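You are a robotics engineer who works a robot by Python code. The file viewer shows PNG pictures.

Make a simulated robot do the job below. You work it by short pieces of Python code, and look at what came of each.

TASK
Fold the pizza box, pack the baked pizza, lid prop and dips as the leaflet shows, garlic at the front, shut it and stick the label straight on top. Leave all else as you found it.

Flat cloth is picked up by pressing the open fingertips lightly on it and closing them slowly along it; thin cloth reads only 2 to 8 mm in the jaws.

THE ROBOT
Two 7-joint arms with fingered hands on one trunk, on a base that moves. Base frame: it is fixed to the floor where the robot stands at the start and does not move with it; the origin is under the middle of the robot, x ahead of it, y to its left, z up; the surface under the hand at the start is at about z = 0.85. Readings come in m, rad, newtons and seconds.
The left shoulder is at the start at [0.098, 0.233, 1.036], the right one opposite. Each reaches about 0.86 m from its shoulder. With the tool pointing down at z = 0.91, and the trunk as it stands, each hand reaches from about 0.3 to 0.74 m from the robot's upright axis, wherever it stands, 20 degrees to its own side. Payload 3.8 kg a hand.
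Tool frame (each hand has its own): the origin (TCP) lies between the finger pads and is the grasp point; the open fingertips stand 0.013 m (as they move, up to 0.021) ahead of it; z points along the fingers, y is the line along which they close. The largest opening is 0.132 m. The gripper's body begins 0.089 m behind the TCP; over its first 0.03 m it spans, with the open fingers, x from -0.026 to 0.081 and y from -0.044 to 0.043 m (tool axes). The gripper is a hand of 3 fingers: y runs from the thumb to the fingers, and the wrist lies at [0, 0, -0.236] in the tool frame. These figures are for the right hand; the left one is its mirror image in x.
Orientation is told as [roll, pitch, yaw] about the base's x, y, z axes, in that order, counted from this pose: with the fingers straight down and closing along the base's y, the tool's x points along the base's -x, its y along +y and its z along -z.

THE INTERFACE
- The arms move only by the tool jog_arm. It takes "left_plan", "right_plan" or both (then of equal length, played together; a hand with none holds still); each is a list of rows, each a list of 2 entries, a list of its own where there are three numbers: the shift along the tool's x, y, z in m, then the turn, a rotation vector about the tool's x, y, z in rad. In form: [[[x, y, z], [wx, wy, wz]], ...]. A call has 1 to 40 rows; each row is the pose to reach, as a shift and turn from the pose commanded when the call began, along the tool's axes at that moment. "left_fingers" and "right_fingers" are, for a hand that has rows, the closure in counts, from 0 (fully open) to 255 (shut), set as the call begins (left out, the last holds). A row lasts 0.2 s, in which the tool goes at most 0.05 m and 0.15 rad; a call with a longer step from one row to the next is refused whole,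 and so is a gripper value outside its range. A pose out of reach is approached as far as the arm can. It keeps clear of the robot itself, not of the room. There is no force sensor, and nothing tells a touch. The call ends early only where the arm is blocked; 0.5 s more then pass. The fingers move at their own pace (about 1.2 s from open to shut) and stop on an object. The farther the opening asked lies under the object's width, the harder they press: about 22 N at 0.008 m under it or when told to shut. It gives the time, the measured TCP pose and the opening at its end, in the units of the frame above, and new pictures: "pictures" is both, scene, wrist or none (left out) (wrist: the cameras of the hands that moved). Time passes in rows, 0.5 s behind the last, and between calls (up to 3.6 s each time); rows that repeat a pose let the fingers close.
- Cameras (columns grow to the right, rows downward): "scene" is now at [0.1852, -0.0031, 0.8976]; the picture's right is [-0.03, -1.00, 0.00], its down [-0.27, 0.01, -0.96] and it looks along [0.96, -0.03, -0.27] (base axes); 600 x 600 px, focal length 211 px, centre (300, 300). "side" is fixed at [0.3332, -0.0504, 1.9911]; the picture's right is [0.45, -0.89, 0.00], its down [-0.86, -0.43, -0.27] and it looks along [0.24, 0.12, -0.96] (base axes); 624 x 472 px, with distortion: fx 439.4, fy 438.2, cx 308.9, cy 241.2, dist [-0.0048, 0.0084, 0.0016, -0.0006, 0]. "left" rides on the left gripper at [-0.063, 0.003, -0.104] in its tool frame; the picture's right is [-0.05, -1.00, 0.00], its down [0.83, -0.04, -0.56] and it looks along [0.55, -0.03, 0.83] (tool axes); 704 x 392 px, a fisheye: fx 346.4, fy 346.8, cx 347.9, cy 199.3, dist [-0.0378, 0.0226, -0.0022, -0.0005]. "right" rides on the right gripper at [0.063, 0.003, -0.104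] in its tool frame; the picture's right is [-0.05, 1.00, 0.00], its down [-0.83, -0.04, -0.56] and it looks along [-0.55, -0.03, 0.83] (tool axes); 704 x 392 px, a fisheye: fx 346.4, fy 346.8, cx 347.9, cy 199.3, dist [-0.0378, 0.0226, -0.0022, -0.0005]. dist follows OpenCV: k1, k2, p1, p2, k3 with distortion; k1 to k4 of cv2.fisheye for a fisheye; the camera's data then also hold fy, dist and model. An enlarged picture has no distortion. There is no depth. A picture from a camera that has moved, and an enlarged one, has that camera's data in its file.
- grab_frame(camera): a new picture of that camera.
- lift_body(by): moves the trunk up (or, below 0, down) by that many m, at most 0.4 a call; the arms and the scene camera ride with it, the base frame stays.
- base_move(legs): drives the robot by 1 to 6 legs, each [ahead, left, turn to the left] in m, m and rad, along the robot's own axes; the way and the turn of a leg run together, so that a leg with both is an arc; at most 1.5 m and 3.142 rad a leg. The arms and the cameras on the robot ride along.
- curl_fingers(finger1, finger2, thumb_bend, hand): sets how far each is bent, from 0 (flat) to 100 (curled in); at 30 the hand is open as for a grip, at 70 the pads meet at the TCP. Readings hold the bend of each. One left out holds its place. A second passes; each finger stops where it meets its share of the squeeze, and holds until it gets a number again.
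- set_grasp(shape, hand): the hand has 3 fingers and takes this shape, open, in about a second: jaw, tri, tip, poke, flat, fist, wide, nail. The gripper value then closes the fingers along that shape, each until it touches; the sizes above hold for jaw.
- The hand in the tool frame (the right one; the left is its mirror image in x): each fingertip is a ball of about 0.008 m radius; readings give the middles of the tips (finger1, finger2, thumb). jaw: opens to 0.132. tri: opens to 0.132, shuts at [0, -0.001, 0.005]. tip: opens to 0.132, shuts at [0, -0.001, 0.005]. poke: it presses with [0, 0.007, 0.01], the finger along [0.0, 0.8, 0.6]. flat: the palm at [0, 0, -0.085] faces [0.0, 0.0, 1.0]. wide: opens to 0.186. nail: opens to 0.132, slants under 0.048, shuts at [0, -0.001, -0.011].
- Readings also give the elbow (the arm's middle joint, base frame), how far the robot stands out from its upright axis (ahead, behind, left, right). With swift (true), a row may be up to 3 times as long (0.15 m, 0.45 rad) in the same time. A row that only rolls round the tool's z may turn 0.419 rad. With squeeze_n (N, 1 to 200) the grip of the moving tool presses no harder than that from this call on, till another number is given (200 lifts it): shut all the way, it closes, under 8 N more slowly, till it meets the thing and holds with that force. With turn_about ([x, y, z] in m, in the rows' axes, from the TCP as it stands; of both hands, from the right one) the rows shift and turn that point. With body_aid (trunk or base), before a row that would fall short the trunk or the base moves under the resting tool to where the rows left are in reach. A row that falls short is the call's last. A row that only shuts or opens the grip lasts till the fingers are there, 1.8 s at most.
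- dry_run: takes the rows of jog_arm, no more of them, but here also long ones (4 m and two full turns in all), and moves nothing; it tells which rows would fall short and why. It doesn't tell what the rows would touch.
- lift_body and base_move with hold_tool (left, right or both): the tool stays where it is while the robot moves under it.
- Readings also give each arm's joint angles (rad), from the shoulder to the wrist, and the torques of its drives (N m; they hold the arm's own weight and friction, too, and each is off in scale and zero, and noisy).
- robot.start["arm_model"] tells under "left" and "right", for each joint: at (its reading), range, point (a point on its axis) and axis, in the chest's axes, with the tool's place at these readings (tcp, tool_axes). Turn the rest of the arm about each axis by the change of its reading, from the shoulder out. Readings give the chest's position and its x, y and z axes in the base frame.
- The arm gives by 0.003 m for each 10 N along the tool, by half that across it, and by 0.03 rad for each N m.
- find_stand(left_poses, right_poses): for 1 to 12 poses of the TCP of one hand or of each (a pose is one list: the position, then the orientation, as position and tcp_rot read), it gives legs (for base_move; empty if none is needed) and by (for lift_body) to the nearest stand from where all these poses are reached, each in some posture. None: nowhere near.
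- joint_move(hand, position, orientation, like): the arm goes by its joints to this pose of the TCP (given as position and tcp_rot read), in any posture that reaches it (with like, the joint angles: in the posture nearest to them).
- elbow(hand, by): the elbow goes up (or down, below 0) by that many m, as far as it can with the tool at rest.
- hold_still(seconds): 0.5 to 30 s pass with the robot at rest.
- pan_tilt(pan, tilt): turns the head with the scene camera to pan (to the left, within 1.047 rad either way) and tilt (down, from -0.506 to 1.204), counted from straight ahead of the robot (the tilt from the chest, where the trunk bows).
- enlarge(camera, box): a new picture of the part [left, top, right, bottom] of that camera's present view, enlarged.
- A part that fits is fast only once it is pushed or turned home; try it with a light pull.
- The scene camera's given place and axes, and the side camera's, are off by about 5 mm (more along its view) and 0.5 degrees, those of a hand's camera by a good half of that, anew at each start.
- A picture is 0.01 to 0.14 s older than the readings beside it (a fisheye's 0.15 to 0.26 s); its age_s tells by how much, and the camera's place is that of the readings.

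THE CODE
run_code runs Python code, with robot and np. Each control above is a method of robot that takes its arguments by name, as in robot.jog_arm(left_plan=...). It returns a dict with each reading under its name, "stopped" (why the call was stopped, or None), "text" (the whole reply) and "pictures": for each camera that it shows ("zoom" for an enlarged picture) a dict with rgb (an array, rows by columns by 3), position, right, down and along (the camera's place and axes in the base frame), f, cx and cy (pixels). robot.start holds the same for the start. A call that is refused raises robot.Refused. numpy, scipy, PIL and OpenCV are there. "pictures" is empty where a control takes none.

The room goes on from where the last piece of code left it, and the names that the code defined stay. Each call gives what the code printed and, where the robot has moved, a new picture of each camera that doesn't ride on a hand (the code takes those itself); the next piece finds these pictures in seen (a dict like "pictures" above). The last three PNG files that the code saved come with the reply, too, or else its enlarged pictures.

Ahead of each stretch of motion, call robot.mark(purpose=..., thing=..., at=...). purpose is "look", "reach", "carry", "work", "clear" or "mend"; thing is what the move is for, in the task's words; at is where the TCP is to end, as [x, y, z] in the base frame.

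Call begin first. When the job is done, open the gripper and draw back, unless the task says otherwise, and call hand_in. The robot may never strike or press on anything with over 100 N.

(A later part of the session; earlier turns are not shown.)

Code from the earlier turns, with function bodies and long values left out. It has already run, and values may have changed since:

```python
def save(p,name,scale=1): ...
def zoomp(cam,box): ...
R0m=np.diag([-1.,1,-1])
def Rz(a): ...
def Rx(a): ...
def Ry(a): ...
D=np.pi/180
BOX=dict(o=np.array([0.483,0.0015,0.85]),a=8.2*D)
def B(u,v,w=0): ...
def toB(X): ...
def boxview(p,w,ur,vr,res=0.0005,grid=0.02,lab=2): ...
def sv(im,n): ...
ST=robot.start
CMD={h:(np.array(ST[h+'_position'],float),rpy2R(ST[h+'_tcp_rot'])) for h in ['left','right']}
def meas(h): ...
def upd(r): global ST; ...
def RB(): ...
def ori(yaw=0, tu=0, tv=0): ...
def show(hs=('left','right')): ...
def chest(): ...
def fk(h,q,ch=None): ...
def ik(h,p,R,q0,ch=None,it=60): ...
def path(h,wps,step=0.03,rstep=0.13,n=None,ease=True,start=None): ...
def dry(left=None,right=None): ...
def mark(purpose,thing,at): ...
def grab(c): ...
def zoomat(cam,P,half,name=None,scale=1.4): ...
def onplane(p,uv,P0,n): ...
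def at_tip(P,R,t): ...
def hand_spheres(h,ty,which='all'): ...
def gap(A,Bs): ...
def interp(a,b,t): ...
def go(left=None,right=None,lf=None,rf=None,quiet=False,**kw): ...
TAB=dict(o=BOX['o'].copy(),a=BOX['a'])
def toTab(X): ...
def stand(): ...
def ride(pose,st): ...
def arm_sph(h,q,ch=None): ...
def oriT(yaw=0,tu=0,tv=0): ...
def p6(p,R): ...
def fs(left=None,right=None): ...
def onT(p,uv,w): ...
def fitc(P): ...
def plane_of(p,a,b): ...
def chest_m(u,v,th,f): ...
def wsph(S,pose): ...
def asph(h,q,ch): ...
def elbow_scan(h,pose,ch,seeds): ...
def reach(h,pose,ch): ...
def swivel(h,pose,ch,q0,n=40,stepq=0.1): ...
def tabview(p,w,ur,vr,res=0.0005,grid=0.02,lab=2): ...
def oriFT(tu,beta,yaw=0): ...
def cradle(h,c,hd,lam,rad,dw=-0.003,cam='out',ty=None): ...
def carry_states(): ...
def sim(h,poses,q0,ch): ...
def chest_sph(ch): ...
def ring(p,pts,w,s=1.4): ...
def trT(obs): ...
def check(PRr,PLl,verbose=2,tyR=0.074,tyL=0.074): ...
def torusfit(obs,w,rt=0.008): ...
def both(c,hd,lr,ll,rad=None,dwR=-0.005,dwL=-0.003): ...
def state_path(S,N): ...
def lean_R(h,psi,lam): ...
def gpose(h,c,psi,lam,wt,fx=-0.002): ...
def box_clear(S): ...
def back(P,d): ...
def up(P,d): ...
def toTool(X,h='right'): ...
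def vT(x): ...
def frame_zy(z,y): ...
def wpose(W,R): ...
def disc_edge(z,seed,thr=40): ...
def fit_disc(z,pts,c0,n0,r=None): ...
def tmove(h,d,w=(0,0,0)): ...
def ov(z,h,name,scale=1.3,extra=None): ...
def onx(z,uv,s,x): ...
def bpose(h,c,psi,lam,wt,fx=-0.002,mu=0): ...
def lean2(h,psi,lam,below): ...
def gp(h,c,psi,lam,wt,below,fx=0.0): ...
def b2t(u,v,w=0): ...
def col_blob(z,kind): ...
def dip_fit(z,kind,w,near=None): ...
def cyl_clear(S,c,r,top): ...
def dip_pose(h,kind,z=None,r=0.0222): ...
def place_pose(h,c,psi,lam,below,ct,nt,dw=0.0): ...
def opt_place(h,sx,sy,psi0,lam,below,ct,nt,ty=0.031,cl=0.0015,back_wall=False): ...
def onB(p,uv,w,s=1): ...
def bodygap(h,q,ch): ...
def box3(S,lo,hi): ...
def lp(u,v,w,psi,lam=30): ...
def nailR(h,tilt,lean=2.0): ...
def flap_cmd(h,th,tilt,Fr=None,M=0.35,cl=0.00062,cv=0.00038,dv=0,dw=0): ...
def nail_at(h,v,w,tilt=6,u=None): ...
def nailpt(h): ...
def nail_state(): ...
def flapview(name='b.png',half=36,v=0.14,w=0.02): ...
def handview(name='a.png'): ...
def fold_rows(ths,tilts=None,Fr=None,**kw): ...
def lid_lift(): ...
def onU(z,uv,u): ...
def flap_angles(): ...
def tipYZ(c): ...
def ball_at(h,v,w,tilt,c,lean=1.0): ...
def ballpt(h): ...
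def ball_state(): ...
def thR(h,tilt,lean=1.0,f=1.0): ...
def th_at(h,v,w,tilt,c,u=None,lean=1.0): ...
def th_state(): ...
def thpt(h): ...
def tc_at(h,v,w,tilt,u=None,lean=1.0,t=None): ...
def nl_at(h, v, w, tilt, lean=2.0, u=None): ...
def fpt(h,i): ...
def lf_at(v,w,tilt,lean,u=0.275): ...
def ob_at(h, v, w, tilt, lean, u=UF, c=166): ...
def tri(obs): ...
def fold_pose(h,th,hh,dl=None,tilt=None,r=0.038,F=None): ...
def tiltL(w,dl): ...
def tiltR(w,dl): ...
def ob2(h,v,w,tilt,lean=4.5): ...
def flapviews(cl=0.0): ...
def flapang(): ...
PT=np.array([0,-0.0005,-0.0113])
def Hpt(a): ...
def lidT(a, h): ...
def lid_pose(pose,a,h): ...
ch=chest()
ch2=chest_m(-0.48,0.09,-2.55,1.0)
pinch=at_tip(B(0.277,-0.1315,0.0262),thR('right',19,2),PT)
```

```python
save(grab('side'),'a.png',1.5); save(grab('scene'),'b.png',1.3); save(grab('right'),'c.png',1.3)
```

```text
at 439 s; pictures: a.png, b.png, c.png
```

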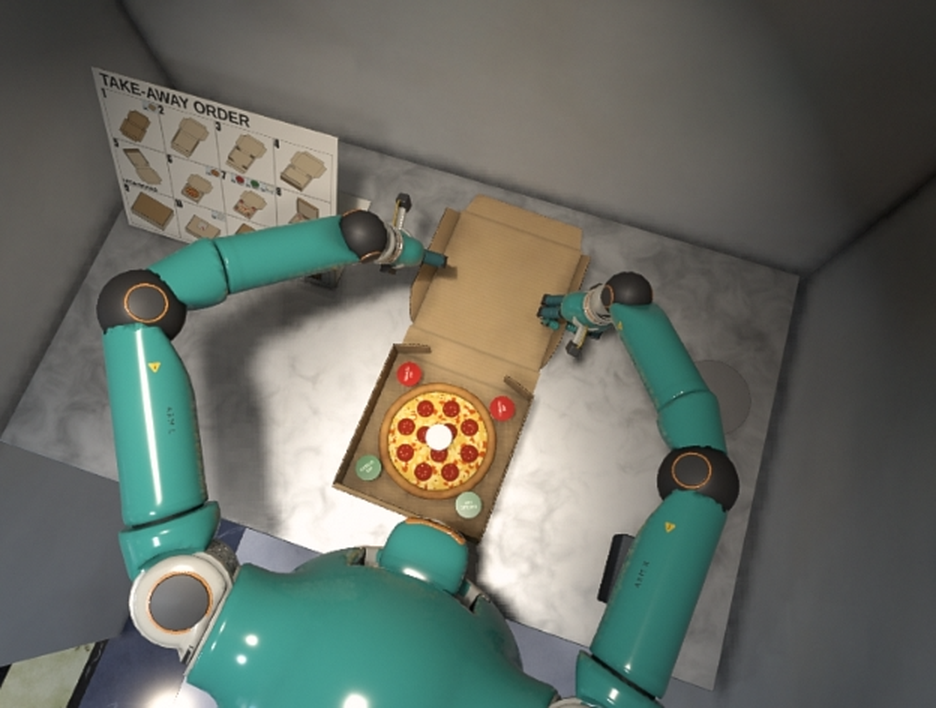

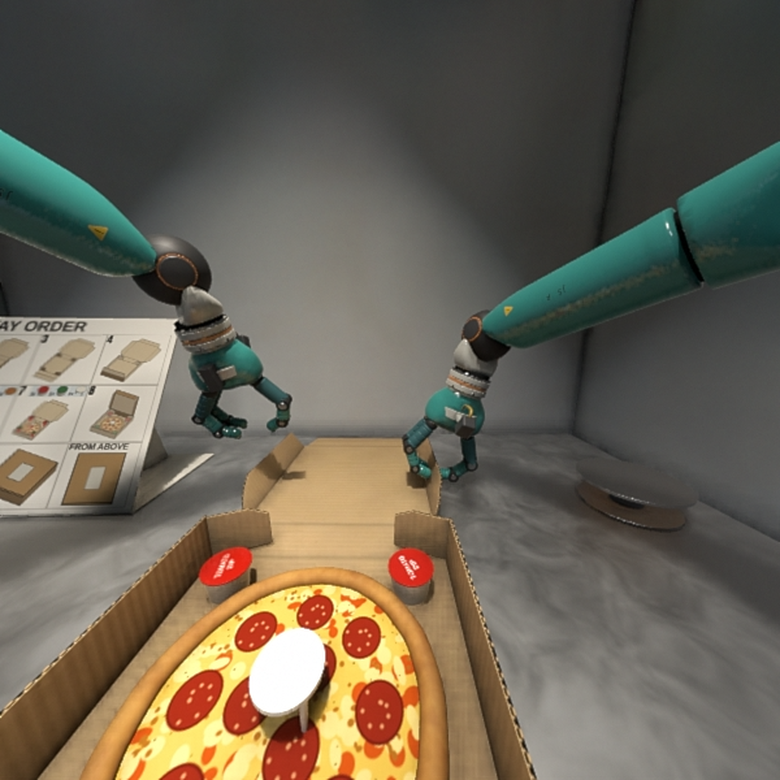

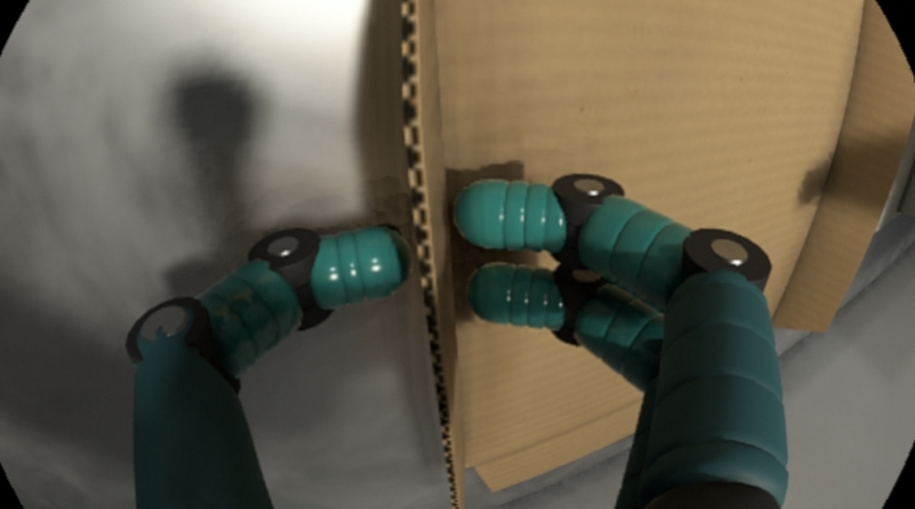

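```python
r=robot.grab_frame(camera='right');print([k for k in r.keys()]);print(r['text'][:600])
r=upd(robot.hold_still(seconds=0.5));show()
print(ST['right_bend'],ST['left_bend'])
z=zoomp('right',[250,100,420,260]);save(z,'a.png',1.2)
z=zoomat('scene',B(0.277,-0.13,0.03),40);save(z,'b.png',1.2)
```

```text
['stopped', 'text', 'taken', 'pictures']
taken
left B [279.6 138.8  91.7] err [-0.8  1.8 -3.5] roterr [ 0.  -0.1  0. ] w 0.0374 elb [-35. 335. 423.] q [ 1.85  1.01 -1.9   1.5  -1.42  0.74 -0.69]
    tips(B) [[286.2, 171.4, 102.1], [264.0, 169.7, 92.1], [276.8, 119.4, 101.6]] tq [17.9, 3.72, 4.1, 0.57, -0.53, -0.33, -0.13]
right B [ 278.4 -126.6   17.2] err [1.  0.8 1.5] roterr [-0.3 -0.2  0. ] w 0.0002 elb [  24. -342.  340.] q [ 1.68  0.55 -1.78  0.89 -0.92  0.99  2.06]
    tips(B) [[266.7, -125.0, 28.8], [290.7, -125.4, 30.8], [277.4, -141.0, 24.7]] tq [17.78, 5.21, 4.83, -2.31, 0.15, -0.17, 0.0]
[76.0, 76.0, 89.0] [61.0, 60.0, 57.0]
at 439 s; pictures: scene, side, a.png, b.png
```

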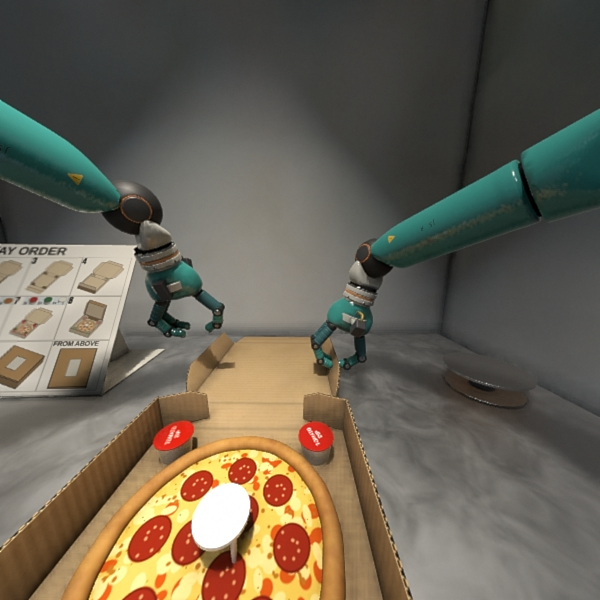

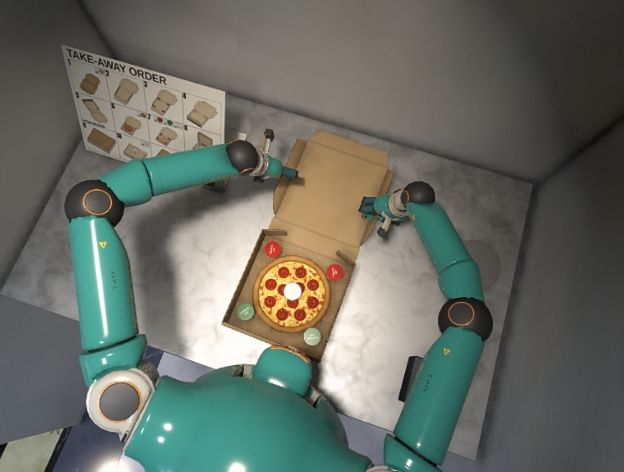

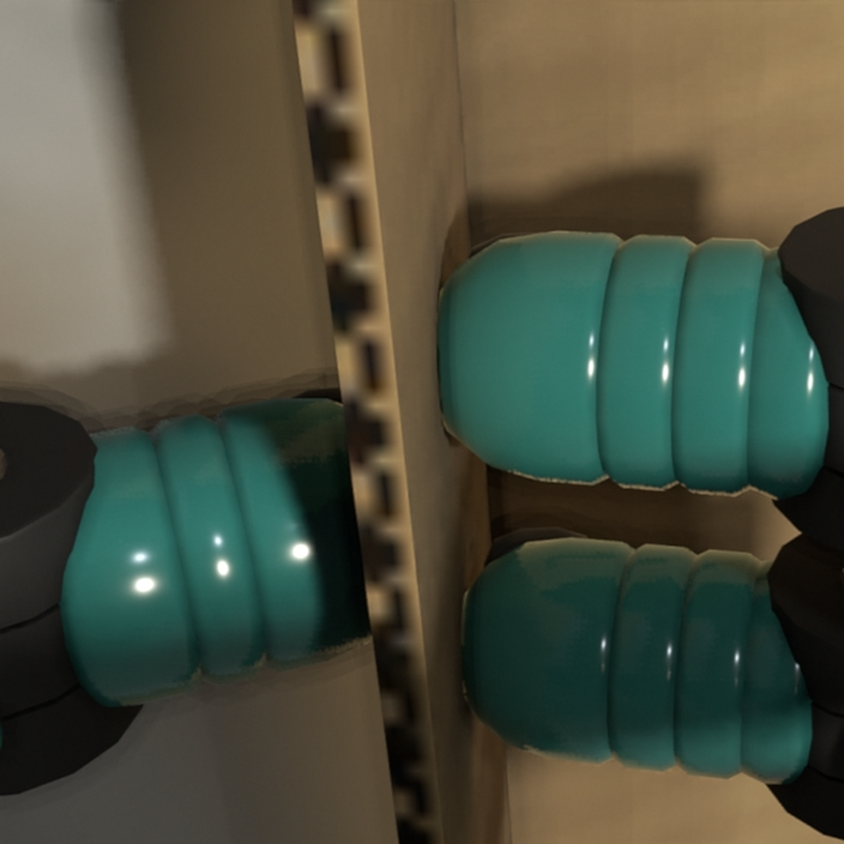

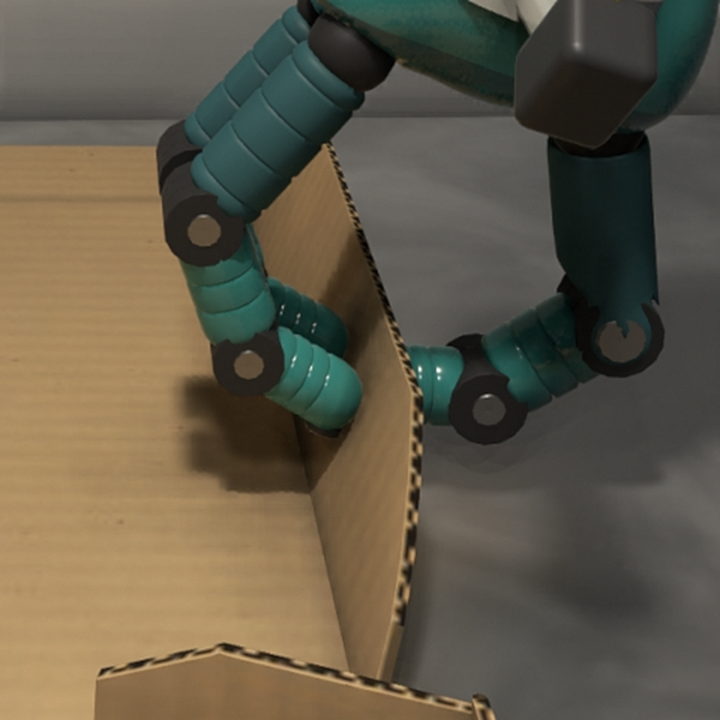

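```python
BOX0=dict(BOX)
print('box centre TAB',toTab(B(0,0)),'front corners',toTab(B(-0.141,0.13)),toTab(B(-0.141,-0.13)))
UC=0.4355
def nf_pose(P,tilt,lean,c=166):
    # left hand, nail: place the near finger's ball (tool +x side) at P (BOX)
    y=0.066*(1-c/255)+0.008
    return at_tip(B(P[0],P[1],P[2]),nailR('left',tilt,lean),[0.012,y,-0.0112])
def fl_pt(phi,r,v,n=0.0095,lift=0.0):
    return np.array([UC+r*np.cos(phi*D)+n*np.sin(phi*D),v,0.0005+lift+r*np.sin(phi*D)-n*np.cos(phi*D)])
def balls(h,pose,c=166):
    y=0.066*(1-c/255)+0.008
    return [toB(pose[0]+pose[1]@np.array(t)).round(4) for t in ([0.012,y,-0.0112],[-0.012,y,-0.0112],[0,-y,-0.0122])]
BOX['o']=B(-0.075,0)
ch=chest()
for tilt,lean in [(27,35),(20,35),(27,25),(15,35)]:
    p=nf_pose([UC+0.034,0.100,0.012],tilt,lean)
    print(tilt,lean,balls('left',p),reach('left',p,ch)[0].round(3),ik('left',*p,ST['left_joint angles'],ch)[:2])
BOX.update(BOX0)
```

```text
box centre TAB [-0.00551727  0.07044203  0.        ] front corners [-0.14059379  0.20658656  0.        ] [-0.1521615  -0.05315598  0.        ]
27 35 [array([0.4695, 0.1   , 0.012 ]), array([0.4892, 0.1062, 0.0243]), array([0.4788, 0.0482, 0.047 ])] 0.602 (array([ 1.49090985,  0.62698372, -1.58911914,  0.80187509, -1.19520099,  0.47993624, -1.11124116]), 4.722100077534559e-05)
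20 35 [array([0.4695, 0.1   , 0.012 ]), array([0.4892, 0.1047, 0.0249]), array([0.4788, 0.0443, 0.0405])] 0.601 (array([ 1.55370631,  0.59175593, -1.70663755,  0.80654104, -1.31367022,  0.4937048 , -0.96485568]), 4.2347060966671246e-05)
27 25 [array([0.4695, 0.1   , 0.012 ]), array([0.4913, 0.1046, 0.021 ]), array([0.48  , 0.0474, 0.0455])] 0.631 (array([ 1.50402573,  0.35719629, -1.4409015 ,  0.19035553, -0.93730917,  0.88328624, -1.58085706]), 0.0013791994085852093)
15 35 [array([0.4695, 0.1   , 0.012 ]), array([0.4892, 0.1036, 0.0253]), array([0.4788, 0.042 , 0.0355])] 0.601 (array([ 1.59006638,  0.55818281, -1.77595203,  0.799139  , -1.39006167,  0.5181979 , -0.8788673 ]), 4.662761004017745e-05)
at 439 s; pictures: none, as the robot has not moved
```

```python
ps=grab('side');pc=grab('scene')
X,res=tri([(ps,(225.3,91.3)),(pc,(135,249))]);print('top right',toTab(B(*X)),res)
print('bottom right',onT(pc,(101.5,394.6),0.0) if 'onT' in globals() else None)
print('foot',onT(pc,(162,350),0.0))
BOX['o']=B(-0.075,0)
for tilt,lean,v,w in [(27,35,0.10,0.012),(20,35,0.10,0.012),(20,35,0.14,0.03),(20,35,0.16,0.07)]:
    p=nf_pose([UC+0.034,v,w],tilt,lean);q,e,pts=ik('left',*p,ST['left_joint angles'],ch)
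    print(tilt,lean,v,'wrist',reach('left',p,ch)[2].round(3),'elbow',toTab(pts[3]).round(3))
BOX.update(BOX0)
```

```text
top right [0.35982775 0.35326745 0.2587    ] [0.0059 0.0059]
bottom right [0.21559004 0.35514218 0.        ]
foot [0.40099243 0.35937168 0.        ]
27 35 0.1 wrist [0.277 0.217 0.196] elbow [0.014 0.324 0.294]
20 35 0.1 wrist [0.276 0.194 0.202] elbow [0.019 0.308 0.306]
20 35 0.14 wrist [0.277 0.234 0.22 ] elbow [0.014 0.337 0.318]
20 35 0.16 wrist [0.278 0.254 0.26 ] elbow [0.009 0.356 0.343]
at 439 s; pictures: none, as the robot has not moved
```

```python
pin0=CMD['right']
def shiftB(pose,du,dv=0,dw=0): return (pose[0]+RB()@np.array([du,dv,dw]),pose[1])
N=12;PR=[]
for i in range(1,N+1):
    t=i/N;s=t-0.8*np.sin(2*np.pi*t)/(2*np.pi);l=min(1,t*1.6);l=l*l*(3-2*l)
    PR.append(shiftB(lid_pose(pin0,4.2*l,2.8*l),-0.075*s))
BOX['o']=B(-0.075,0)
preL=nf_pose([UC+0.034,0.165,0.065],22,35)
BOX.update(BOX0)
PL=path('left',[preL],n=N)
check(PR,PL,3,0.01,0.03)
mark('work','lid of the pizza box',PR[-1][0])
go(left=PL,right=PR,lf=166)
BOX['o']=B(-0.075,0)
s=zoomp('side',[200,120,420,400]);sv(boxview(s,0.002,(-0.2,0.52),(-0.2,0.2),res=0.0008,grid=0.02),'a.png')
save(grab('left'),'b.png',1.3)
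```

```text
0 R e0.000 d0.586 [ 0.003 -0.278  0.342] [ 1.7  0.6 -1.8  0.9 -0.9  1.   2.1] | L e0.000 d0.504 [-0.02  0.4   0.42] [ 1.8  1.  -1.9  1.5 -1.4  0.7 -0.7] gap 0.183 body 0.136 minv -0.330
3 R e0.000 d0.556 [-0.003 -0.302  0.366] [ 1.7  0.7 -1.8  1.2 -1.   0.8  2.2] | L e0.000 d0.525 [-0.01  0.4   0.41] [ 1.8  1.  -1.9  1.4 -1.4  0.7 -0.8] gap 0.182 body 0.143 minv -0.354
6 R e0.000 d0.512 [-0.013 -0.322  0.397] [ 1.8  0.8 -1.9  1.4 -1.1  0.7  2.4] | L e0.000 d0.552 [-0.    0.39  0.38] [ 1.7  0.9 -1.8  1.2 -1.3  0.6 -0.9] gap 0.203 body 0.148 minv -0.374
9 R e0.000 d0.490 [-0.017 -0.328  0.41 ] [ 1.9  0.8 -2.   1.5 -1.2  0.6  2.5] | L e0.000 d0.577 [0.   0.37 0.35] [ 1.6  0.8 -1.7  1.  -1.2  0.6 -1. ] gap 0.232 body 0.149 minv -0.380
11 R e0.000 d0.486 [-0.018 -0.329  0.413] [ 1.9  0.8 -2.   1.6 -1.2  0.6  2.5] | L e0.000 d0.590 [0.01 0.36 0.34] [ 1.6  0.8 -1.6  0.9 -1.2  0.6 -1.1] gap 0.246 body 0.150 minv -0.381
left B [410.9 136.1  72.6] err [ 0.1  0.7 -1.9] roterr [-0.   0.  -0.1] w 0.0438 elb [  4. 295. 331.] q [ 1.56  0.78 -1.61  0.89 -1.2   0.58 -1.14]
    tips(B) [[414.4, 170.5, 75.3], [394.8, 165.2, 63.2], [403.7, 109.9, 94.4]] tq [20.78, 5.25, 3.03, 1.29, -0.43, -0.71, -0.17]
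right B [ 202.3 -125.7   31.8] err [2.4 1.7 0.8] roterr [ 0.2  0.1 -0. ] w 0.0002 elb [   9. -397.  416.] q [ 1.87  0.78 -2.01  1.56 -1.13  0.6   2.47]
    tips(B) [[189.3, -124.2, 41.9], [212.6, -125.1, 45.2], [201.3, -140.1, 40.3]] tq [15.8, 3.46, 5.98, -1.6, 0.02, -0.37, -0.13]
at 442 s; pictures: scene, side, a.png, b.png
```

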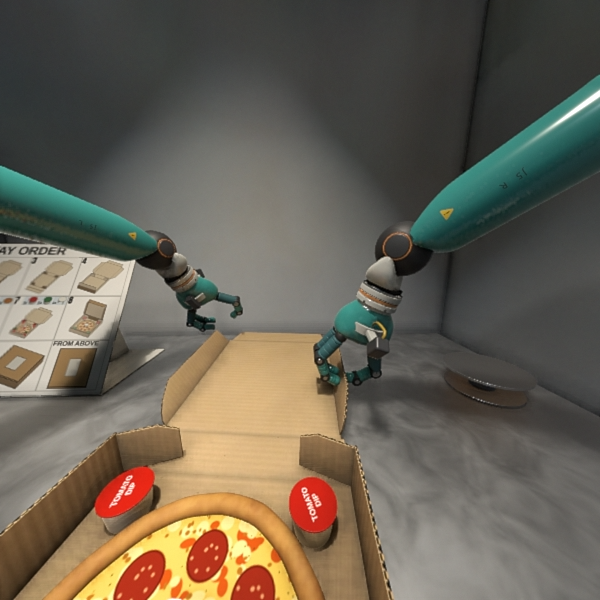

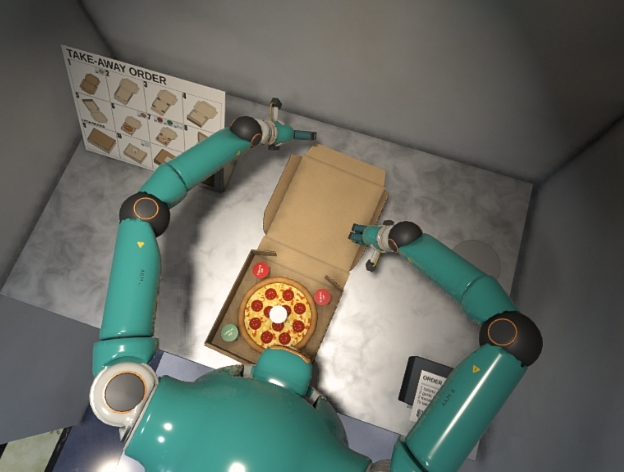

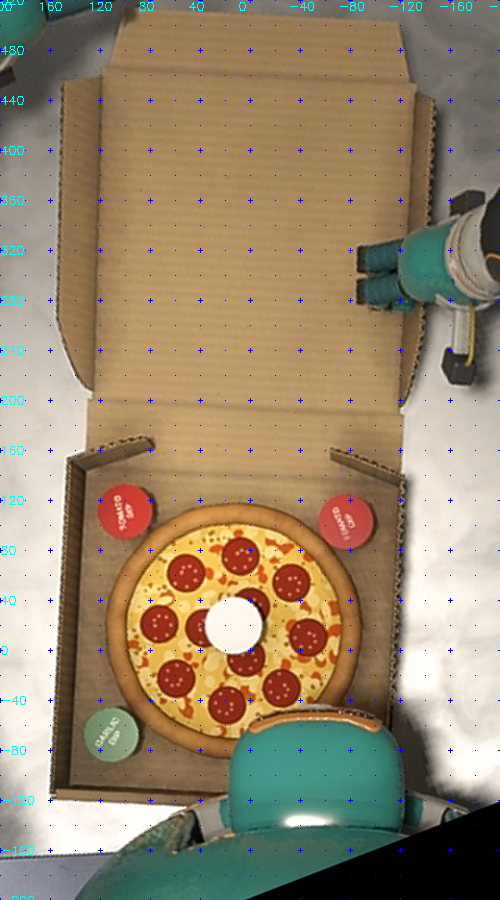

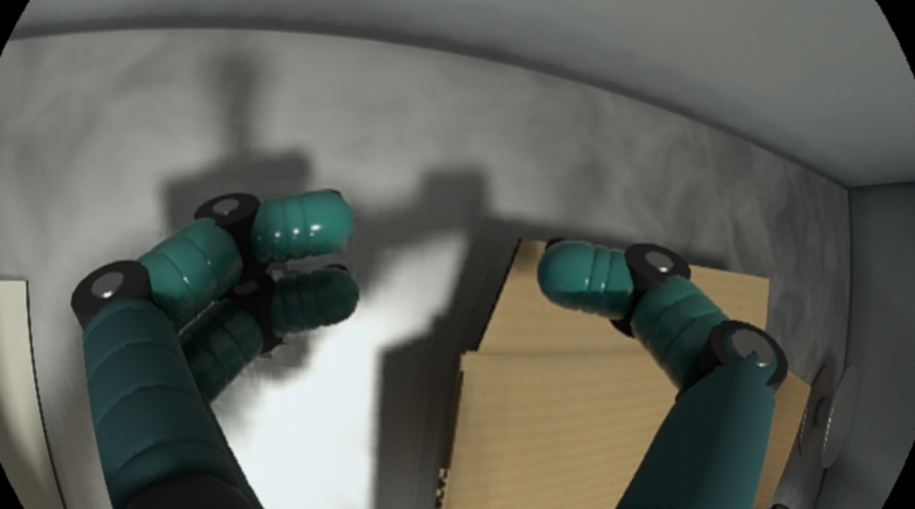

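```python
zl=zoomp('left',[330,165,450,290]);save(zl,'a.png',1)
zs=zoomp('side',[295,135,400,195]);save(zs,'b.png',1.3)
zc=zoomp('scene',[200,310,340,360]);save(zc,'c.png',1.3)
print(zl['rgb'].shape,zs['rgb'].shape,zc['rgb'].shape)
```

```text
(704, 704, 3) (471, 624, 3) (600, 600, 3)
at 442 s; pictures: a.png, b.png, c.png
```

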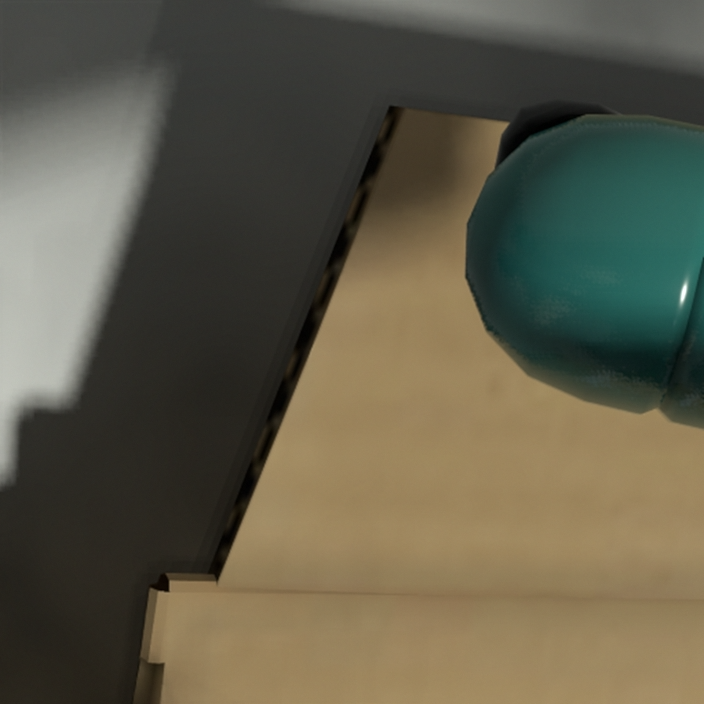

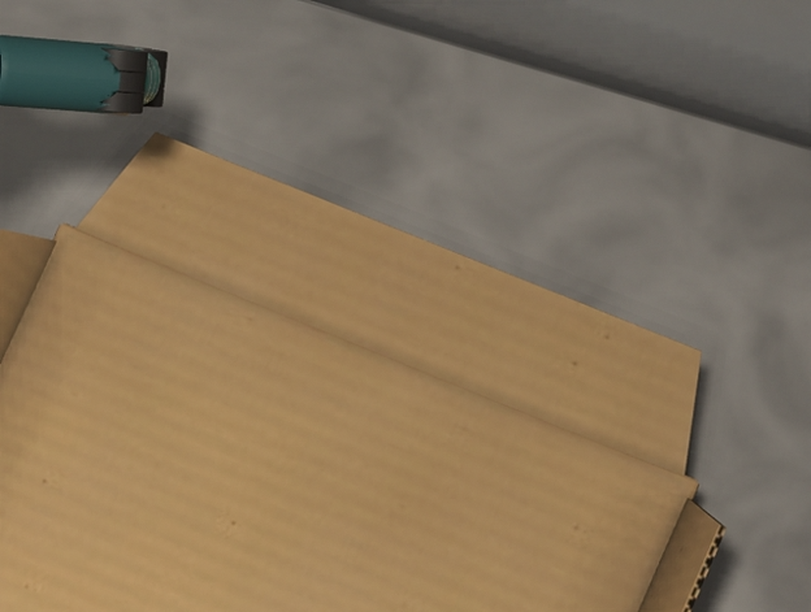

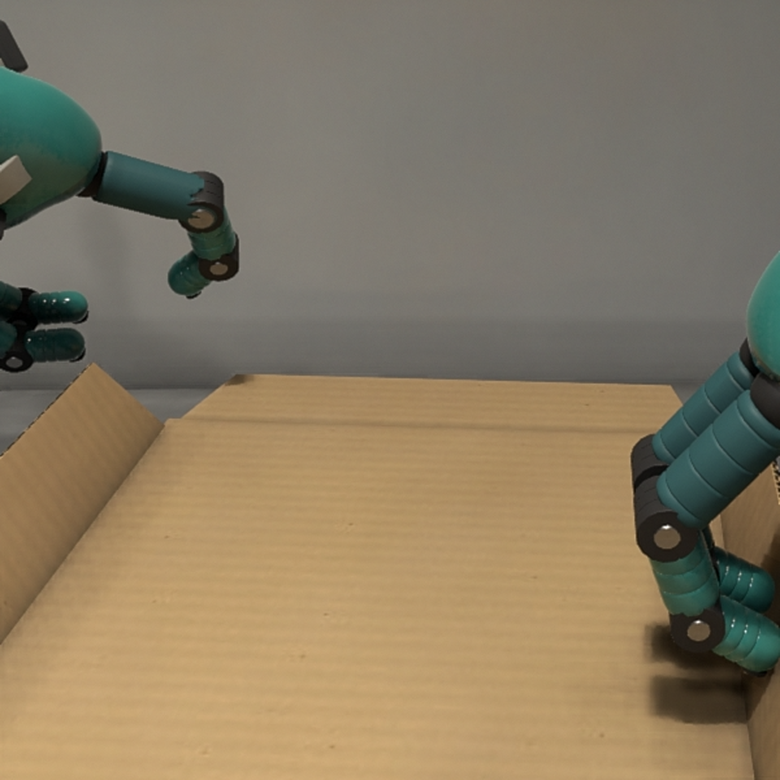

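```python
A=tri([(zl,(403,107)),(zs,(157/1.3,132/1.3))]);print('far left',A)
A=tri([(zl,(403,107)),(zc,(237/1.3,374/1.3))]);print('far left (l,scene)',A)
A=tri([(zl,(217,585)),(zs,(77/1.3,230/1.3))]);print('crease left',A)
A=tri([(zl,(217,585)),(zc,(183/1.3,419/1.3))]);print('crease left (l,scene)',A)
print('far right',tri([(zc,(671/1.3,386/1.3)),(zs,(700/1.3,352/1.3))]))
print('far left',tri([(zc,(237/1.3,374/1.3)),(zs,(157/1.3,132/1.3))]))
for w in (0.03,0.035,0.04,0.045):
    print(w,onB(zl,(403,107),w+0.004),onB(zl,(217,585),w),onB(zs,(157/1.3,132/1.3),w+0.004),onB(zs,(700/1.3,352/1.3),w+0.004))
s=zoomp('side',[190,220,380,380]);sv(boxview(s,0.056,(-0.2,0.2),(-0.2,0.2),res=0.0005,grid=0.02),'a.png')
```

```text
far left (array([0.4921, 0.0919, 0.0425]), array([0.0013, 0.0013]))
far left (l,scene) (array([0.4902, 0.095 , 0.0433]), array([0.0015, 0.0015]))
crease left (array([0.4483, 0.1061, 0.0373]), array([0.0013, 0.0013]))
crease left (l,scene) (array([0.4471, 0.108 , 0.0372]), array([0.001, 0.001]))
far right (array([ 0.484 , -0.1159,  0.039 ]), array([0.0022, 0.0022]))
far left (array([0.4934, 0.0944, 0.0413]), array([0.0028, 0.0028]))
0.03 [0.49166011 0.08736358 0.034     ] [0.44589293 0.10335751 0.03      ] [0.49784442 0.09299127 0.034     ] [ 0.48622331 -0.11813268  0.034     ]
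0.035 [0.49123768 0.09056451 0.039     ] [0.44695681 0.10596028 0.035     ] [0.49527744 0.09208793 0.039     ] [ 0.48370882 -0.11808252  0.039     ]
0.04 [0.49081526 0.09376543 0.044     ] [0.44802069 0.10856305 0.04      ] [0.49271046 0.09118459 0.044     ] [ 0.48119432 -0.11803236  0.044     ]
0.045 [0.49039284 0.09696635 0.049     ] [0.44908458 0.11116582 0.045     ] [0.49014348 0.09028125 0.049     ] [ 0.47867983 -0.11798221  0.049     ]
at 442 s; pictures: a.png
```

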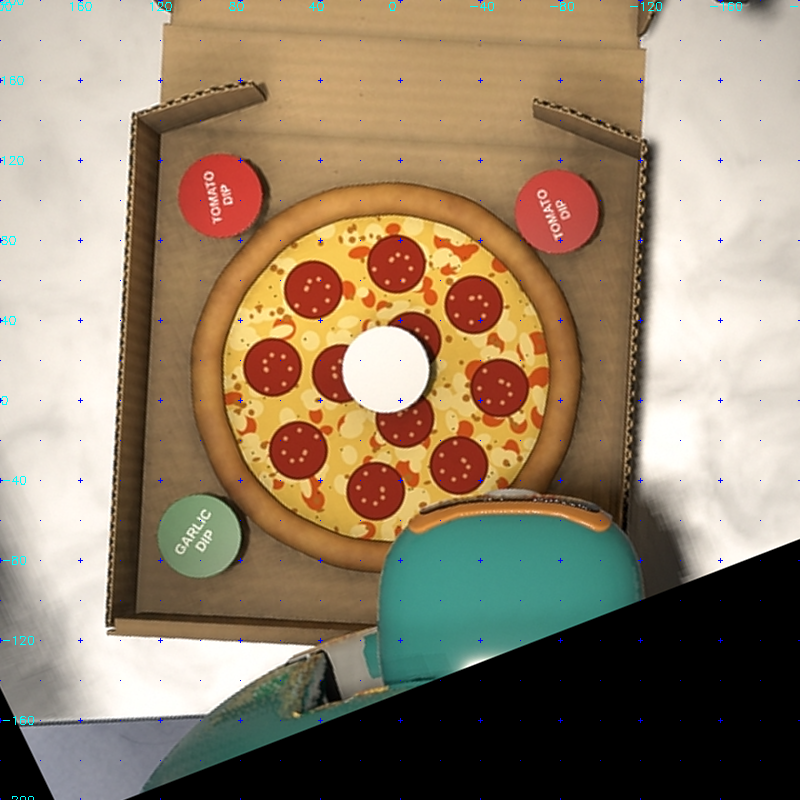

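```python
BOX['o']=B(0.008,0.0125);BOX['a']+=-2.85*D
print('box TAB',toTab(B(0,0)),(BOX['a']-TAB['a'])/D,'front corners',toTab(B(-0.141,0.13)),toTab(B(-0.141,-0.13)))
print(tri([(zl,(403,107)),(zc,(237/1.3,374/1.3))]),tri([(zl,(217,585)),(zc,(183/1.3,419/1.3))]))
def nail_digit(ty,sl=62):
    tip=np.array([ty,-0.0112]);dj=tip+0.0205*np.array([np.sin(sl*D),-np.cos(sl*D)])
    b=np.array([0.027,-0.088]);L1,L2=0.0535,0.033
    d=np.linalg.norm(dj-b);a=(L1**2-L2**2+d*d)/(2*d);hh=np.sqrt(max(L1**2-a*a,0));e=(dj-b)/d
    m=b+a*e+hh*np.array([e[1],-e[0]])
    return b,m,dj,tip
def nail_sph(h,ty,sl=62,parts=False):
    b,m,dj,tip=nail_digit(ty,sl);out={}
    for nm,sg,x in [('thumb',-1,0),('xp',1,0.012),('xm',1,-0.012)]:
        S=[]
        for (p,q,r) in [(b,m,0.0105),(m,dj,0.009),(dj,tip,0.008)]:
            for t in np.linspace(0,1,7):
                c=p+(q-p)*t;S.append([x,sg*c[0],c[1],r])
        out[nm]=np.array(S)
    out['body']=hand_spheres(h,0.03,'body')
    return out if parts else np.vstack(list(out.values()))
def bsph(S,pose):
    p,R=pose;return np.c_[(S[:,:3]@R.T+p-BOX['o'])@RB(),S[:,3]]
def poly_pts(c,n=14):
    c=np.array(c);a=np.linspace(0,1,n*4)[:,None,None];b=np.linspace(0,1,n)[None,:,None]
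    return ((c[0]*(1-a)+c[1]*a)*(1-b)+(c[3]*(1-a)+c[2]*a)*b).reshape(-1,3)
def frontflap(phi,lift=0):
    e=np.array([np.cos(phi*D),0,np.sin(phi*D)]);o=np.array([UC,0,0.0005+lift]);V=np.array([0,1,0])
    return poly_pts([o+0.117*V,o+0.06*V,o+0.06*V+0.0455*e,o+0.105*V+0.0455*e],20)
def sideflap(ang=67,sg=1):
    e=np.array([0,sg*np.cos(ang*D),np.sin(ang*D)]);a=np.array([0.432,sg*0.1225,0.0005]);b=np.array([0.36,sg*0.1225,0.0005])
    return poly_pts([a,b,b+0.045*e,a+0.045*e-np.array([0.004,0,0])],20)
def pgap(S,P): return float((np.linalg.norm(S[:,None,:3]-P[None],axis=2)-S[:,None,3]).min()-0.0015)
NS=nail_sph('left',0.031,parts=True)
pinR=at_tip(B(0.345,-0.025,0.009),ori(0,16,0),[0,0,0.005])
SR=bsph(hand_spheres('right',0.074),pinR)
print('pin reach',reach('right',pinR,chest())[0],ik('right',*pinR,ST['right_joint angles'],chest())[:2])
for phi,r,v,tilt,lean in [(31,.034,.099,26,35),(45,.034,.099,24,35),(60,.034,.098,22,35),(90,.033,.096,16,35),(105,.032,.092,12,35),(120,.032,.088,8,35),(130,.032,.088,8,35),(130,.032,.088,0,35),(130,.032,.088,0,25),(130,.032,.08,0,25)]:
    P=fl_pt(phi,r,v);p=nf_pose(P,tilt,lean);W={k:bsph(S,p) for k,S in NS.items()};A=np.vstack(list(W.values()))
    print(phi,tilt,lean,P.round(3),'flap',{k:round(pgap(S,frontflap(phi))*1000,1) for k,S in W.items()},'side %.1f'%(pgap(A,sideflap())*1000),'table %.1f'%((A[:,2]-A[:,3]).min()*1000),'R %.1f'%(gap(A,SR)*1000),'reach %.3f'%reach('left',p,chest())[0])
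```

```text
box TAB [-0.07189478  0.08591056  0.        ] -5.4 front corners [-0.20003494  0.22860289  0.        ] [-0.2245031  -0.03024322  0.        ]
(array([0.4775, 0.1063, 0.0433]), array([0.0015, 0.0015])) (array([0.4338, 0.1173, 0.0372]), array([0.001, 0.001]))
pin reach 0.5895635269864363 (array([ 1.89712277,  0.18919819, -2.08914124,  0.88513163, -1.14464206,  0.90471924,  2.62422594]), 3.6408584714169126e-05)
31 26 35 [0.47  0.099 0.01 ] flap {'thumb': 14.7, 'xp': -1.1, 'xm': 4.8, 'body': 60.1} side -0.3 table 0.0 R 59.6 reach 0.616
45 24 35 [0.466 0.099 0.018] flap {'thumb': 14.4, 'xp': -1.9, 'xm': 8.2, 'body': 58.6} side -0.5 table 8.7 R 58.9 reach 0.611
60 22 35 [0.461 0.098 0.025] flap {'thumb': 16.2, 'xp': -2.8, 'xm': 11.4, 'body': 56.5} side -1.6 table 16.7 R 57.1 reach 0.603
90 16 35 [0.445 0.096 0.034] flap {'thumb': 21.7, 'xp': -3.5, 'xm': 17.3, 'body': 55.4} side 1.2 table 25.5 R 48.9 reach 0.586
105 12 35 [0.436 0.092 0.034] flap {'thumb': 27.0, 'xp': -3.9, 'xm': 18.4, 'body': 56.3} side 6.2 table 25.9 R 32.8 reach 0.578
120 8 35 [0.428 0.088 0.033] flap {'thumb': 31.9, 'xp': -3.1, 'xm': 20.8, 'body': 59.1} side 10.9 table 25.0 R 13.8 reach 0.571
130 8 35 [0.422 0.088 0.031] flap {'thumb': 32.7, 'xp': -1.7, 'xm': 22.1, 'body': 61.2} side 9.5 table 23.1 R 12.7 reach 0.566
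130 0 35 [0.422 0.088 0.031] flap {'thumb': 30.7, 'xp': -0.1, 'xm': 23.8, 'body': 60.6} side 15.9 table 23.1 R -12.5 reach 0.570
130 0 25 [0.422 0.088 0.031] flap {'thumb': 30.5, 'xp': 0.0, 'xm': 23.2, 'body': 63.1} side 17.8 table 23.1 R 1.3 reach 0.600
130 0 25 [0.422 0.08  0.031] flap {'thumb': 37.5, 'xp': 0.0, 'xm': 23.2, 'body': 63.1} side 24.0 table 23.1 R -5.1 reach 0.601
at 442 s; pictures: none, as the robot has not moved
```

```python
def Rl2(tilt,lean): return RB()@Ry(-lean*D)@Rx(-tilt*D)@R0m
def nf2(P,tilt,lean,c=166):
    y=0.066*(1-c/255)+0.008
    return at_tip(B(*P),Rl2(tilt,lean),[0.012,y,-0.0112])
pinR=at_tip(B(0.335,-0.03,0.009),ori(0,14,0),[0,0,0.005])
SR=bsph(hand_spheres('right',0.074),pinR);print(reach('right',pinR,chest())[0])
def rep(phi,r,v,tilt,lean):
    P=fl_pt(phi,r,v);p=nf2(P,tilt,lean);W={k:bsph(S,p) for k,S in NS.items()};A=np.vstack(list(W.values()))
    print(phi,v,tilt,lean,'flap',{k:round(pgap(S,frontflap(phi))*1000,1) for k,S in W.items()},'side %.1f'%(pgap(A,sideflap())*1000),'table %.1f'%((A[:,2]-A[:,3]).min()*1000),'R %.1f'%(gap(A,SR)*1000),'reach %.3f'%reach('left',p,chest())[0],'wr',reach('left',p,chest())[2].round(2))
for tilt,lean in [(26,45),(20,42),(14,40)]:
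  for phi,v in [(35,.099),(60,.099),(75,.097),(90,.094),(105,.09),(125,.088)]:
    rep(phi,0.034,v,tilt,lean)
  print()
```

```text
0.5850479115271828
35 0.099 26 45 flap {'thumb': 16.1, 'xp': -0.3, 'xm': 3.6, 'body': 59.2} side -2.7 table 3.7 R 60.0 reach 0.599 wr [0.27 0.22 0.17]
60 0.099 26 45 flap {'thumb': 13.3, 'xp': -0.3, 'xm': 9.9, 'body': 57.5} side -0.5 table 16.7 R 60.8 reach 0.587 wr [0.26 0.23 0.19]
75 0.097 26 45 flap {'thumb': 14.4, 'xp': -0.3, 'xm': 13.8, 'body': 55.4} side -1.4 table 22.4 R 55.7 reach 0.578 wr [0.25 0.22 0.19]
90 0.094 26 45 flap {'thumb': 17.7, 'xp': -0.3, 'xm': 17.3, 'body': 54.1} side -4.6 table 26.0 R 48.8 reach 0.569 wr [0.24 0.22 0.2 ]
105 0.09 26 45 flap {'thumb': 22.6, 'xp': -1.0, 'xm': 19.7, 'body': 53.8} side -3.4 table 27.3 R 40.3 reach 0.560 wr [0.23 0.22 0.2 ]
125 0.088 26 45 flap {'thumb': 27.2, 'xp': -1.0, 'xm': 22.6, 'body': 56.1} side -4.2 table 25.3 R 28.2 reach 0.549 wr [0.22 0.22 0.19]

35 0.099 20 42 flap {'thumb': 13.8, 'xp': -1.4, 'xm': 4.0, 'body': 60.5} side 0.8 table 4.2 R 57.5 reach 0.599 wr [0.27 0.2  0.19]
60 0.099 20 42 flap {'thumb': 12.0, 'xp': -1.3, 'xm': 10.3, 'body': 57.4} side 1.2 table 17.2 R 58.4 reach 0.587 wr [0.26 0.2  0.2 ]
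75 0.097 20 42 flap {'thumb': 14.1, 'xp': -1.1, 'xm': 13.9, 'body': 55.7} side -0.3 table 22.9 R 56.3 reach 0.579 wr [0.25 0.2  0.2 ]
90 0.094 20 42 flap {'thumb': 18.1, 'xp': -1.3, 'xm': 17.3, 'body': 54.9} side -0.8 table 26.5 R 52.3 reach 0.570 wr [0.25 0.2  0.21]
105 0.09 20 42 flap {'thumb': 23.3, 'xp': -1.8, 'xm': 19.4, 'body': 55.4} side 1.5 table 27.8 R 45.3 reach 0.561 wr [0.24 0.2  0.21]
125 0.088 20 42 flap {'thumb': 27.8, 'xp': -1.3, 'xm': 22.5, 'body': 58.1} side 0.7 table 25.8 R 33.2 reach 0.550 wr [0.22 0.19 0.21]

35 0.099 14 40 flap {'thumb': 12.7, 'xp': -2.4, 'xm': 4.1, 'body': 61.3} side 3.3 table 4.2 R 53.1 reach 0.600 wr [0.27 0.18 0.19]
60 0.099 14 40 flap {'thumb': 12.3, 'xp': -2.2, 'xm': 10.3, 'body': 57.6} side 3.0 table 17.2 R 53.7 reach 0.589 wr [0.26 0.18 0.21]
75 0.097 14 40 flap {'thumb': 15.1, 'xp': -2.2, 'xm': 13.9, 'body': 56.2} side 1.3 table 22.9 R 52.0 reach 0.581 wr [0.26 0.18 0.21]
90 0.094 14 40 flap {'thumb': 19.3, 'xp': -2.1, 'xm': 16.8, 'body': 56.0} side 3.7 table 26.5 R 48.8 reach 0.572 wr [0.25 0.17 0.22]
105 0.09 14 40 flap {'thumb': 24.6, 'xp': -2.5, 'xm': 19.0, 'body': 57.1} side 6.4 table 27.8 R 42.2 reach 0.563 wr [0.24 0.17 0.22]
125 0.088 14 40 flap {'thumb': 28.7, 'xp': -1.4, 'xm': 22.5, 'body': 60.1} side 5.7 table 25.8 R 33.8 reach 0.552 wr [0.23 0.17 0.21]
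at 442 s; pictures: none, as the robot has not moved
```

```python
def lidpts(P,a,h):
    Rw,f=lidT(a,h);return np.array([toB(f(p+np.array([0,0,0.0])))for p in P[::3]])
for (a,h) in [(4.2,2.8),(3.0,1.8)]:
    FF=lidpts(poly_pts([[UC,0.117,0.0005],[UC,0.0,0.0005],[0.481,0.0,0.0005],[0.481,0.105,0.0005]],30),a,h);SF=lidpts(sideflap(),a,h)
    wf=lidpts(np.array([[0.4695,0.1,0.0005]]),a,h)[0];print('flap mid-plane at ball',wf)
    for name,fn,tilt,lean in [('o1',nf_pose,27,40),('o1',nf_pose,27,35),('o1',nf_pose,22,38),('o2',nf2,30,45),('o2',nf2,24,40)]:
        out=[]
        for v in (0.125,0.11,0.099):
            p=fn([UC+0.035,v,wf[2]-0.0145],tilt,lean);W={k:bsph(S,p) for k,S in NS.items()};A=np.vstack(list(W.values()))
            out.append('v%.3f th %.1f near %.1f far %.1f side %.1f'%(v,pgap(W['thumb'],FF)*1e3,pgap(W['xp'],FF)*1e3,pgap(W['xm'],FF)*1e3,pgap(A,SF)*1e3))
        print(name,tilt,lean,out,'table %.1f'%((A[:,2]-A[:,3]).min()*1000),'reach %.3f'%reach('left',p,chest())[0])
```

```text
flap mid-plane at ball [0.46740226 0.1        0.03938161]
o1 27 40 ['v0.125 th 10.4 near 12.9 far 19.8 side -3.1', 'v0.110 th 10.4 near 5.5 far 7.9 side -7.3', 'v0.099 th 10.4 near 5.4 far 3.3 side -4.0'] table 14.2 reach 0.601
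o1 27 35 ['v0.125 th 9.8 near 12.9 far 19.9 side 1.8', 'v0.110 th 9.8 near 5.5 far 8.6 side -3.3', 'v0.099 th 9.8 near 5.4 far 4.7 side 0.2'] table 14.7 reach 0.614
o1 22 38 ['v0.125 th 5.7 near 12.9 far 18.8 side -3.4', 'v0.110 th 5.7 near 5.5 far 7.4 side -3.9', 'v0.099 th 5.7 near 4.8 far 3.5 side -0.8'] table 16.1 reach 0.605
o2 30 45 ['v0.125 th 7.7 near 12.9 far 13.0 side 2.9', 'v0.110 th 7.7 near 5.5 far 3.1 side -6.5', 'v0.099 th 7.7 near 5.4 far 2.3 side -6.9'] table 15.4 reach 0.602
o2 24 40 ['v0.125 th 3.5 near 12.9 far 13.7 side 1.9', 'v0.110 th 3.5 near 5.5 far 4.3 side -5.4', 'v0.099 th 3.5 near 4.8 far 3.4 side -0.5'] table 16.9 reach 0.605
flap mid-plane at ball [0.46854672 0.1        0.0273051 ]
o1 27 40 ['v0.125 th 10.5 near 12.7 far 19.3 side -3.6', 'v0.110 th 10.5 near 5.3 far 6.9 side -10.1', 'v0.099 th 10.5 near 5.2 far 2.1 side -5.9'] table 2.2 reach 0.604
o1 27 35 ['v0.125 th 9.9 near 12.7 far 19.3 side -0.1', 'v0.110 th 9.9 near 5.3 far 7.6 side -5.9', 'v0.099 th 9.9 near 5.2 far 3.5 side -2.2'] table 2.6 reach 0.617
o1 22 38 ['v0.125 th 5.7 near 12.7 far 18.2 side -5.4', 'v0.110 th 5.7 near 5.3 far 6.4 side -6.3', 'v0.099 th 5.7 near 4.8 far 2.3 side -2.7'] table 4.1 reach 0.608
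o2 30 45 ['v0.125 th 7.3 near 12.7 far 12.4 side 0.5', 'v0.110 th 7.3 near 5.3 far 2.0 side -6.0', 'v0.099 th 7.3 near 5.2 far 1.2 side -8.9'] table 3.3 reach 0.606
o2 24 40 ['v0.125 th 3.5 near 12.7 far 13.1 side 0.9', 'v0.110 th 3.5 near 5.3 far 3.2 side -8.0', 'v0.099 th 3.5 near 4.6 far 2.2 side -2.6'] table 4.8 reach 0.608
at 442 s; pictures: none, as the robot has not moved
```

```python
hl=grab('left');p,R=meas('left')
def ontool(pic,uv,x):
    X=onplane(pic,uv,p+R@np.array([x,0,0]),R[:,0]);return (R.T@(X-p)).round(4)
for nm,uv,x in [('f dj',(233,207),-0.0215),('f m',(110,288),-0.0235),('f ball',(325,222),-0.012),('t dj',(657,265),-0.0095),('t m',(750,350),-0.0115),('t ball',(567,275),0)]:
    print(nm,ontool(hl,(uv[0]/1.3,uv[1]/1.3),x))
print([np.round(x,4) for x in nail_digit(0.031)],ST['left_fingertips'])
```

```text
f dj [-0.0215  0.0482 -0.0233]
f m [-0.0235  0.0591 -0.0567]
f ball [-0.012   0.03   -0.0123]
t dj [-0.0095 -0.0506 -0.021 ]
t m [-0.0115 -0.06   -0.0533]
t ball [ 0.     -0.0306 -0.0131]
[array([ 0.027, -0.088]), array([ 0.0646, -0.05  ]), array([ 0.0491, -0.0208]), array([ 0.031 , -0.0112])] [[-0.0116, 0.0309, -0.0107], [0.012, 0.0305, -0.0111], [-0.0001, -0.0325, -0.0126]]
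at 442 s; pictures: none, as the robot has not moved
```

```python
def nail_digit(ty,sl=62):
    d=ty-0.031
    return np.array([0.027,-0.088]),np.array([0.0598+d*0.6,-0.055]),np.array([0.0488+d,-0.0222]),np.array([ty,-0.0112])
NS=nail_sph('left',0.031,parts=True)
def nf3(P,tilt,lean,yaw,c=166):
    y=0.066*(1-c/255)+0.008
    return at_tip(B(*P),RB()@Rz(yaw*D)@Ry(-lean*D)@Rx(-tilt*D)@R0m,[0.012,y,-0.0112])
FF=lidpts(poly_pts([[UC,0.117,0.0005],[UC,0.0,0.0005],[0.481,0.0,0.0005],[0.481,0.105,0.0005]],30),4.2,2.8);SF=lidpts(sideflap(),4.2,2.8)
res=[];ch=chest()
for tilt in (14,18,22,26,30):
  for lean in (30,34,38,42,46):
    for yaw in (-15,-8,0,8,15):
        p=nf3([UC+0.035,0.099,0.026],tilt,lean,yaw);rc=reach('left',p,ch)[0]
        if rc>0.612: continue
        m={'th':1,'near':1,'far':1,'side':1}
        for u,v in ((0.037,0.125),(0.037,0.112),(0.035,0.099)):
            p=nf3([UC+u,v,0.026],tilt,lean,yaw);W={k:bsph(S,p) for k,S in NS.items()};A=np.vstack([W['xp'],W['xm']])
            for k,val in (('th',pgap(W['thumb'],FF)),('near',pgap(W['xp'],FF)),('far',pgap(W['xm'],FF)),('side',pgap(A,SF))): m[k]=min(m[k],val)
        res.append((round(min(m.values())*1e3,1),tilt,lean,yaw,round(rc,3),{k:round(x*1e3,1) for k,x in m.items()}))
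for r in sorted(res,key=lambda x:-x[0])[:12]: print(r)
```

```text
(1.5, 22, 34, 8, 0.612, {'th': 2.1, 'near': 2.4, 'far': 3.7, 'side': 1.5})
(0.3, 18, 38, -8, 0.612, {'th': 0.3, 'near': 2.5, 'far': 4.0, 'side': 1.5})
(-0.1, 18, 34, 15, 0.61, {'th': 2.9, 'near': 0.3, 'far': 2.8, 'side': -0.1})
(-0.3, 18, 42, -15, 0.611, {'th': 1.3, 'near': 2.7, 'far': 2.6, 'side': -0.3})
(-0.7, 22, 38, 0, 0.608, {'th': 2.8, 'near': 2.8, 'far': 3.5, 'side': -0.7})
(-0.8, 18, 38, 0, 0.605, {'th': -0.8, 'near': 2.1, 'far': 3.3, 'side': -0.3})
(-0.9, 22, 34, 15, 0.608, {'th': 3.9, 'near': 1.8, 'far': 3.0, 'side': -0.9})
(-1.0, 18, 34, 8, 0.612, {'th': -1.0, 'near': 1.7, 'far': 3.4, 'side': 1.6})
(-1.1, 26, 34, 15, 0.607, {'th': 5.9, 'near': 2.9, 'far': 3.3, 'side': -1.1})
(-1.1, 26, 38, 0, 0.612, {'th': 6.1, 'near': 3.4, 'far': 3.8, 'side': -1.1})
(-2.3, 14, 42, -15, 0.604, {'th': -2.3, 'near': 2.1, 'far': 2.6, 'side': -2.1})
(-2.4, 22, 38, 8, 0.601, {'th': 1.8, 'near': 2.5, 'far': 2.7, 'side': -2.4})
at 442 s; pictures: none, as the robot has not moved
```

```python
w1=nf3([UC+0.038,0.138,0.034],22,35,7);w2=nf3([UC+0.037,0.120,0.028],22,35,7);w3=nf3([UC+0.035,0.098,0.028],22,35,7)
PL=path('left',[w1,w2,w3],step=0.012)
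print(len(PL));dry(left=PL)
mark('reach',"lid's front flap",w3[0])
go(left=PL)
save(grab('left'),'a.png',1.3);z=zoomat('scene',B(0.46,0.1,0.04),36);save(z,'b.png',1.2)
```

```text
10
dry: every row is in reach
left B [484.7  67.5  32.4] err [ 1.1  1.1 -3.5] roterr [0.  0.1 0.3] w 0.0438 elb [ 73. 216. 295.] q [ 1.53  0.54 -1.59  0.69 -1.22  0.56 -1.29]
    tips(B) [[490.9, 101.2, 37.7], [471.5, 98.5, 24.6], [474.4, 40.6, 52.0]] tq [21.35, 5.1, 2.16, 0.96, -0.34, -0.55, -0.14]
at 445 s; pictures: scene, side, a.png, b.png
```

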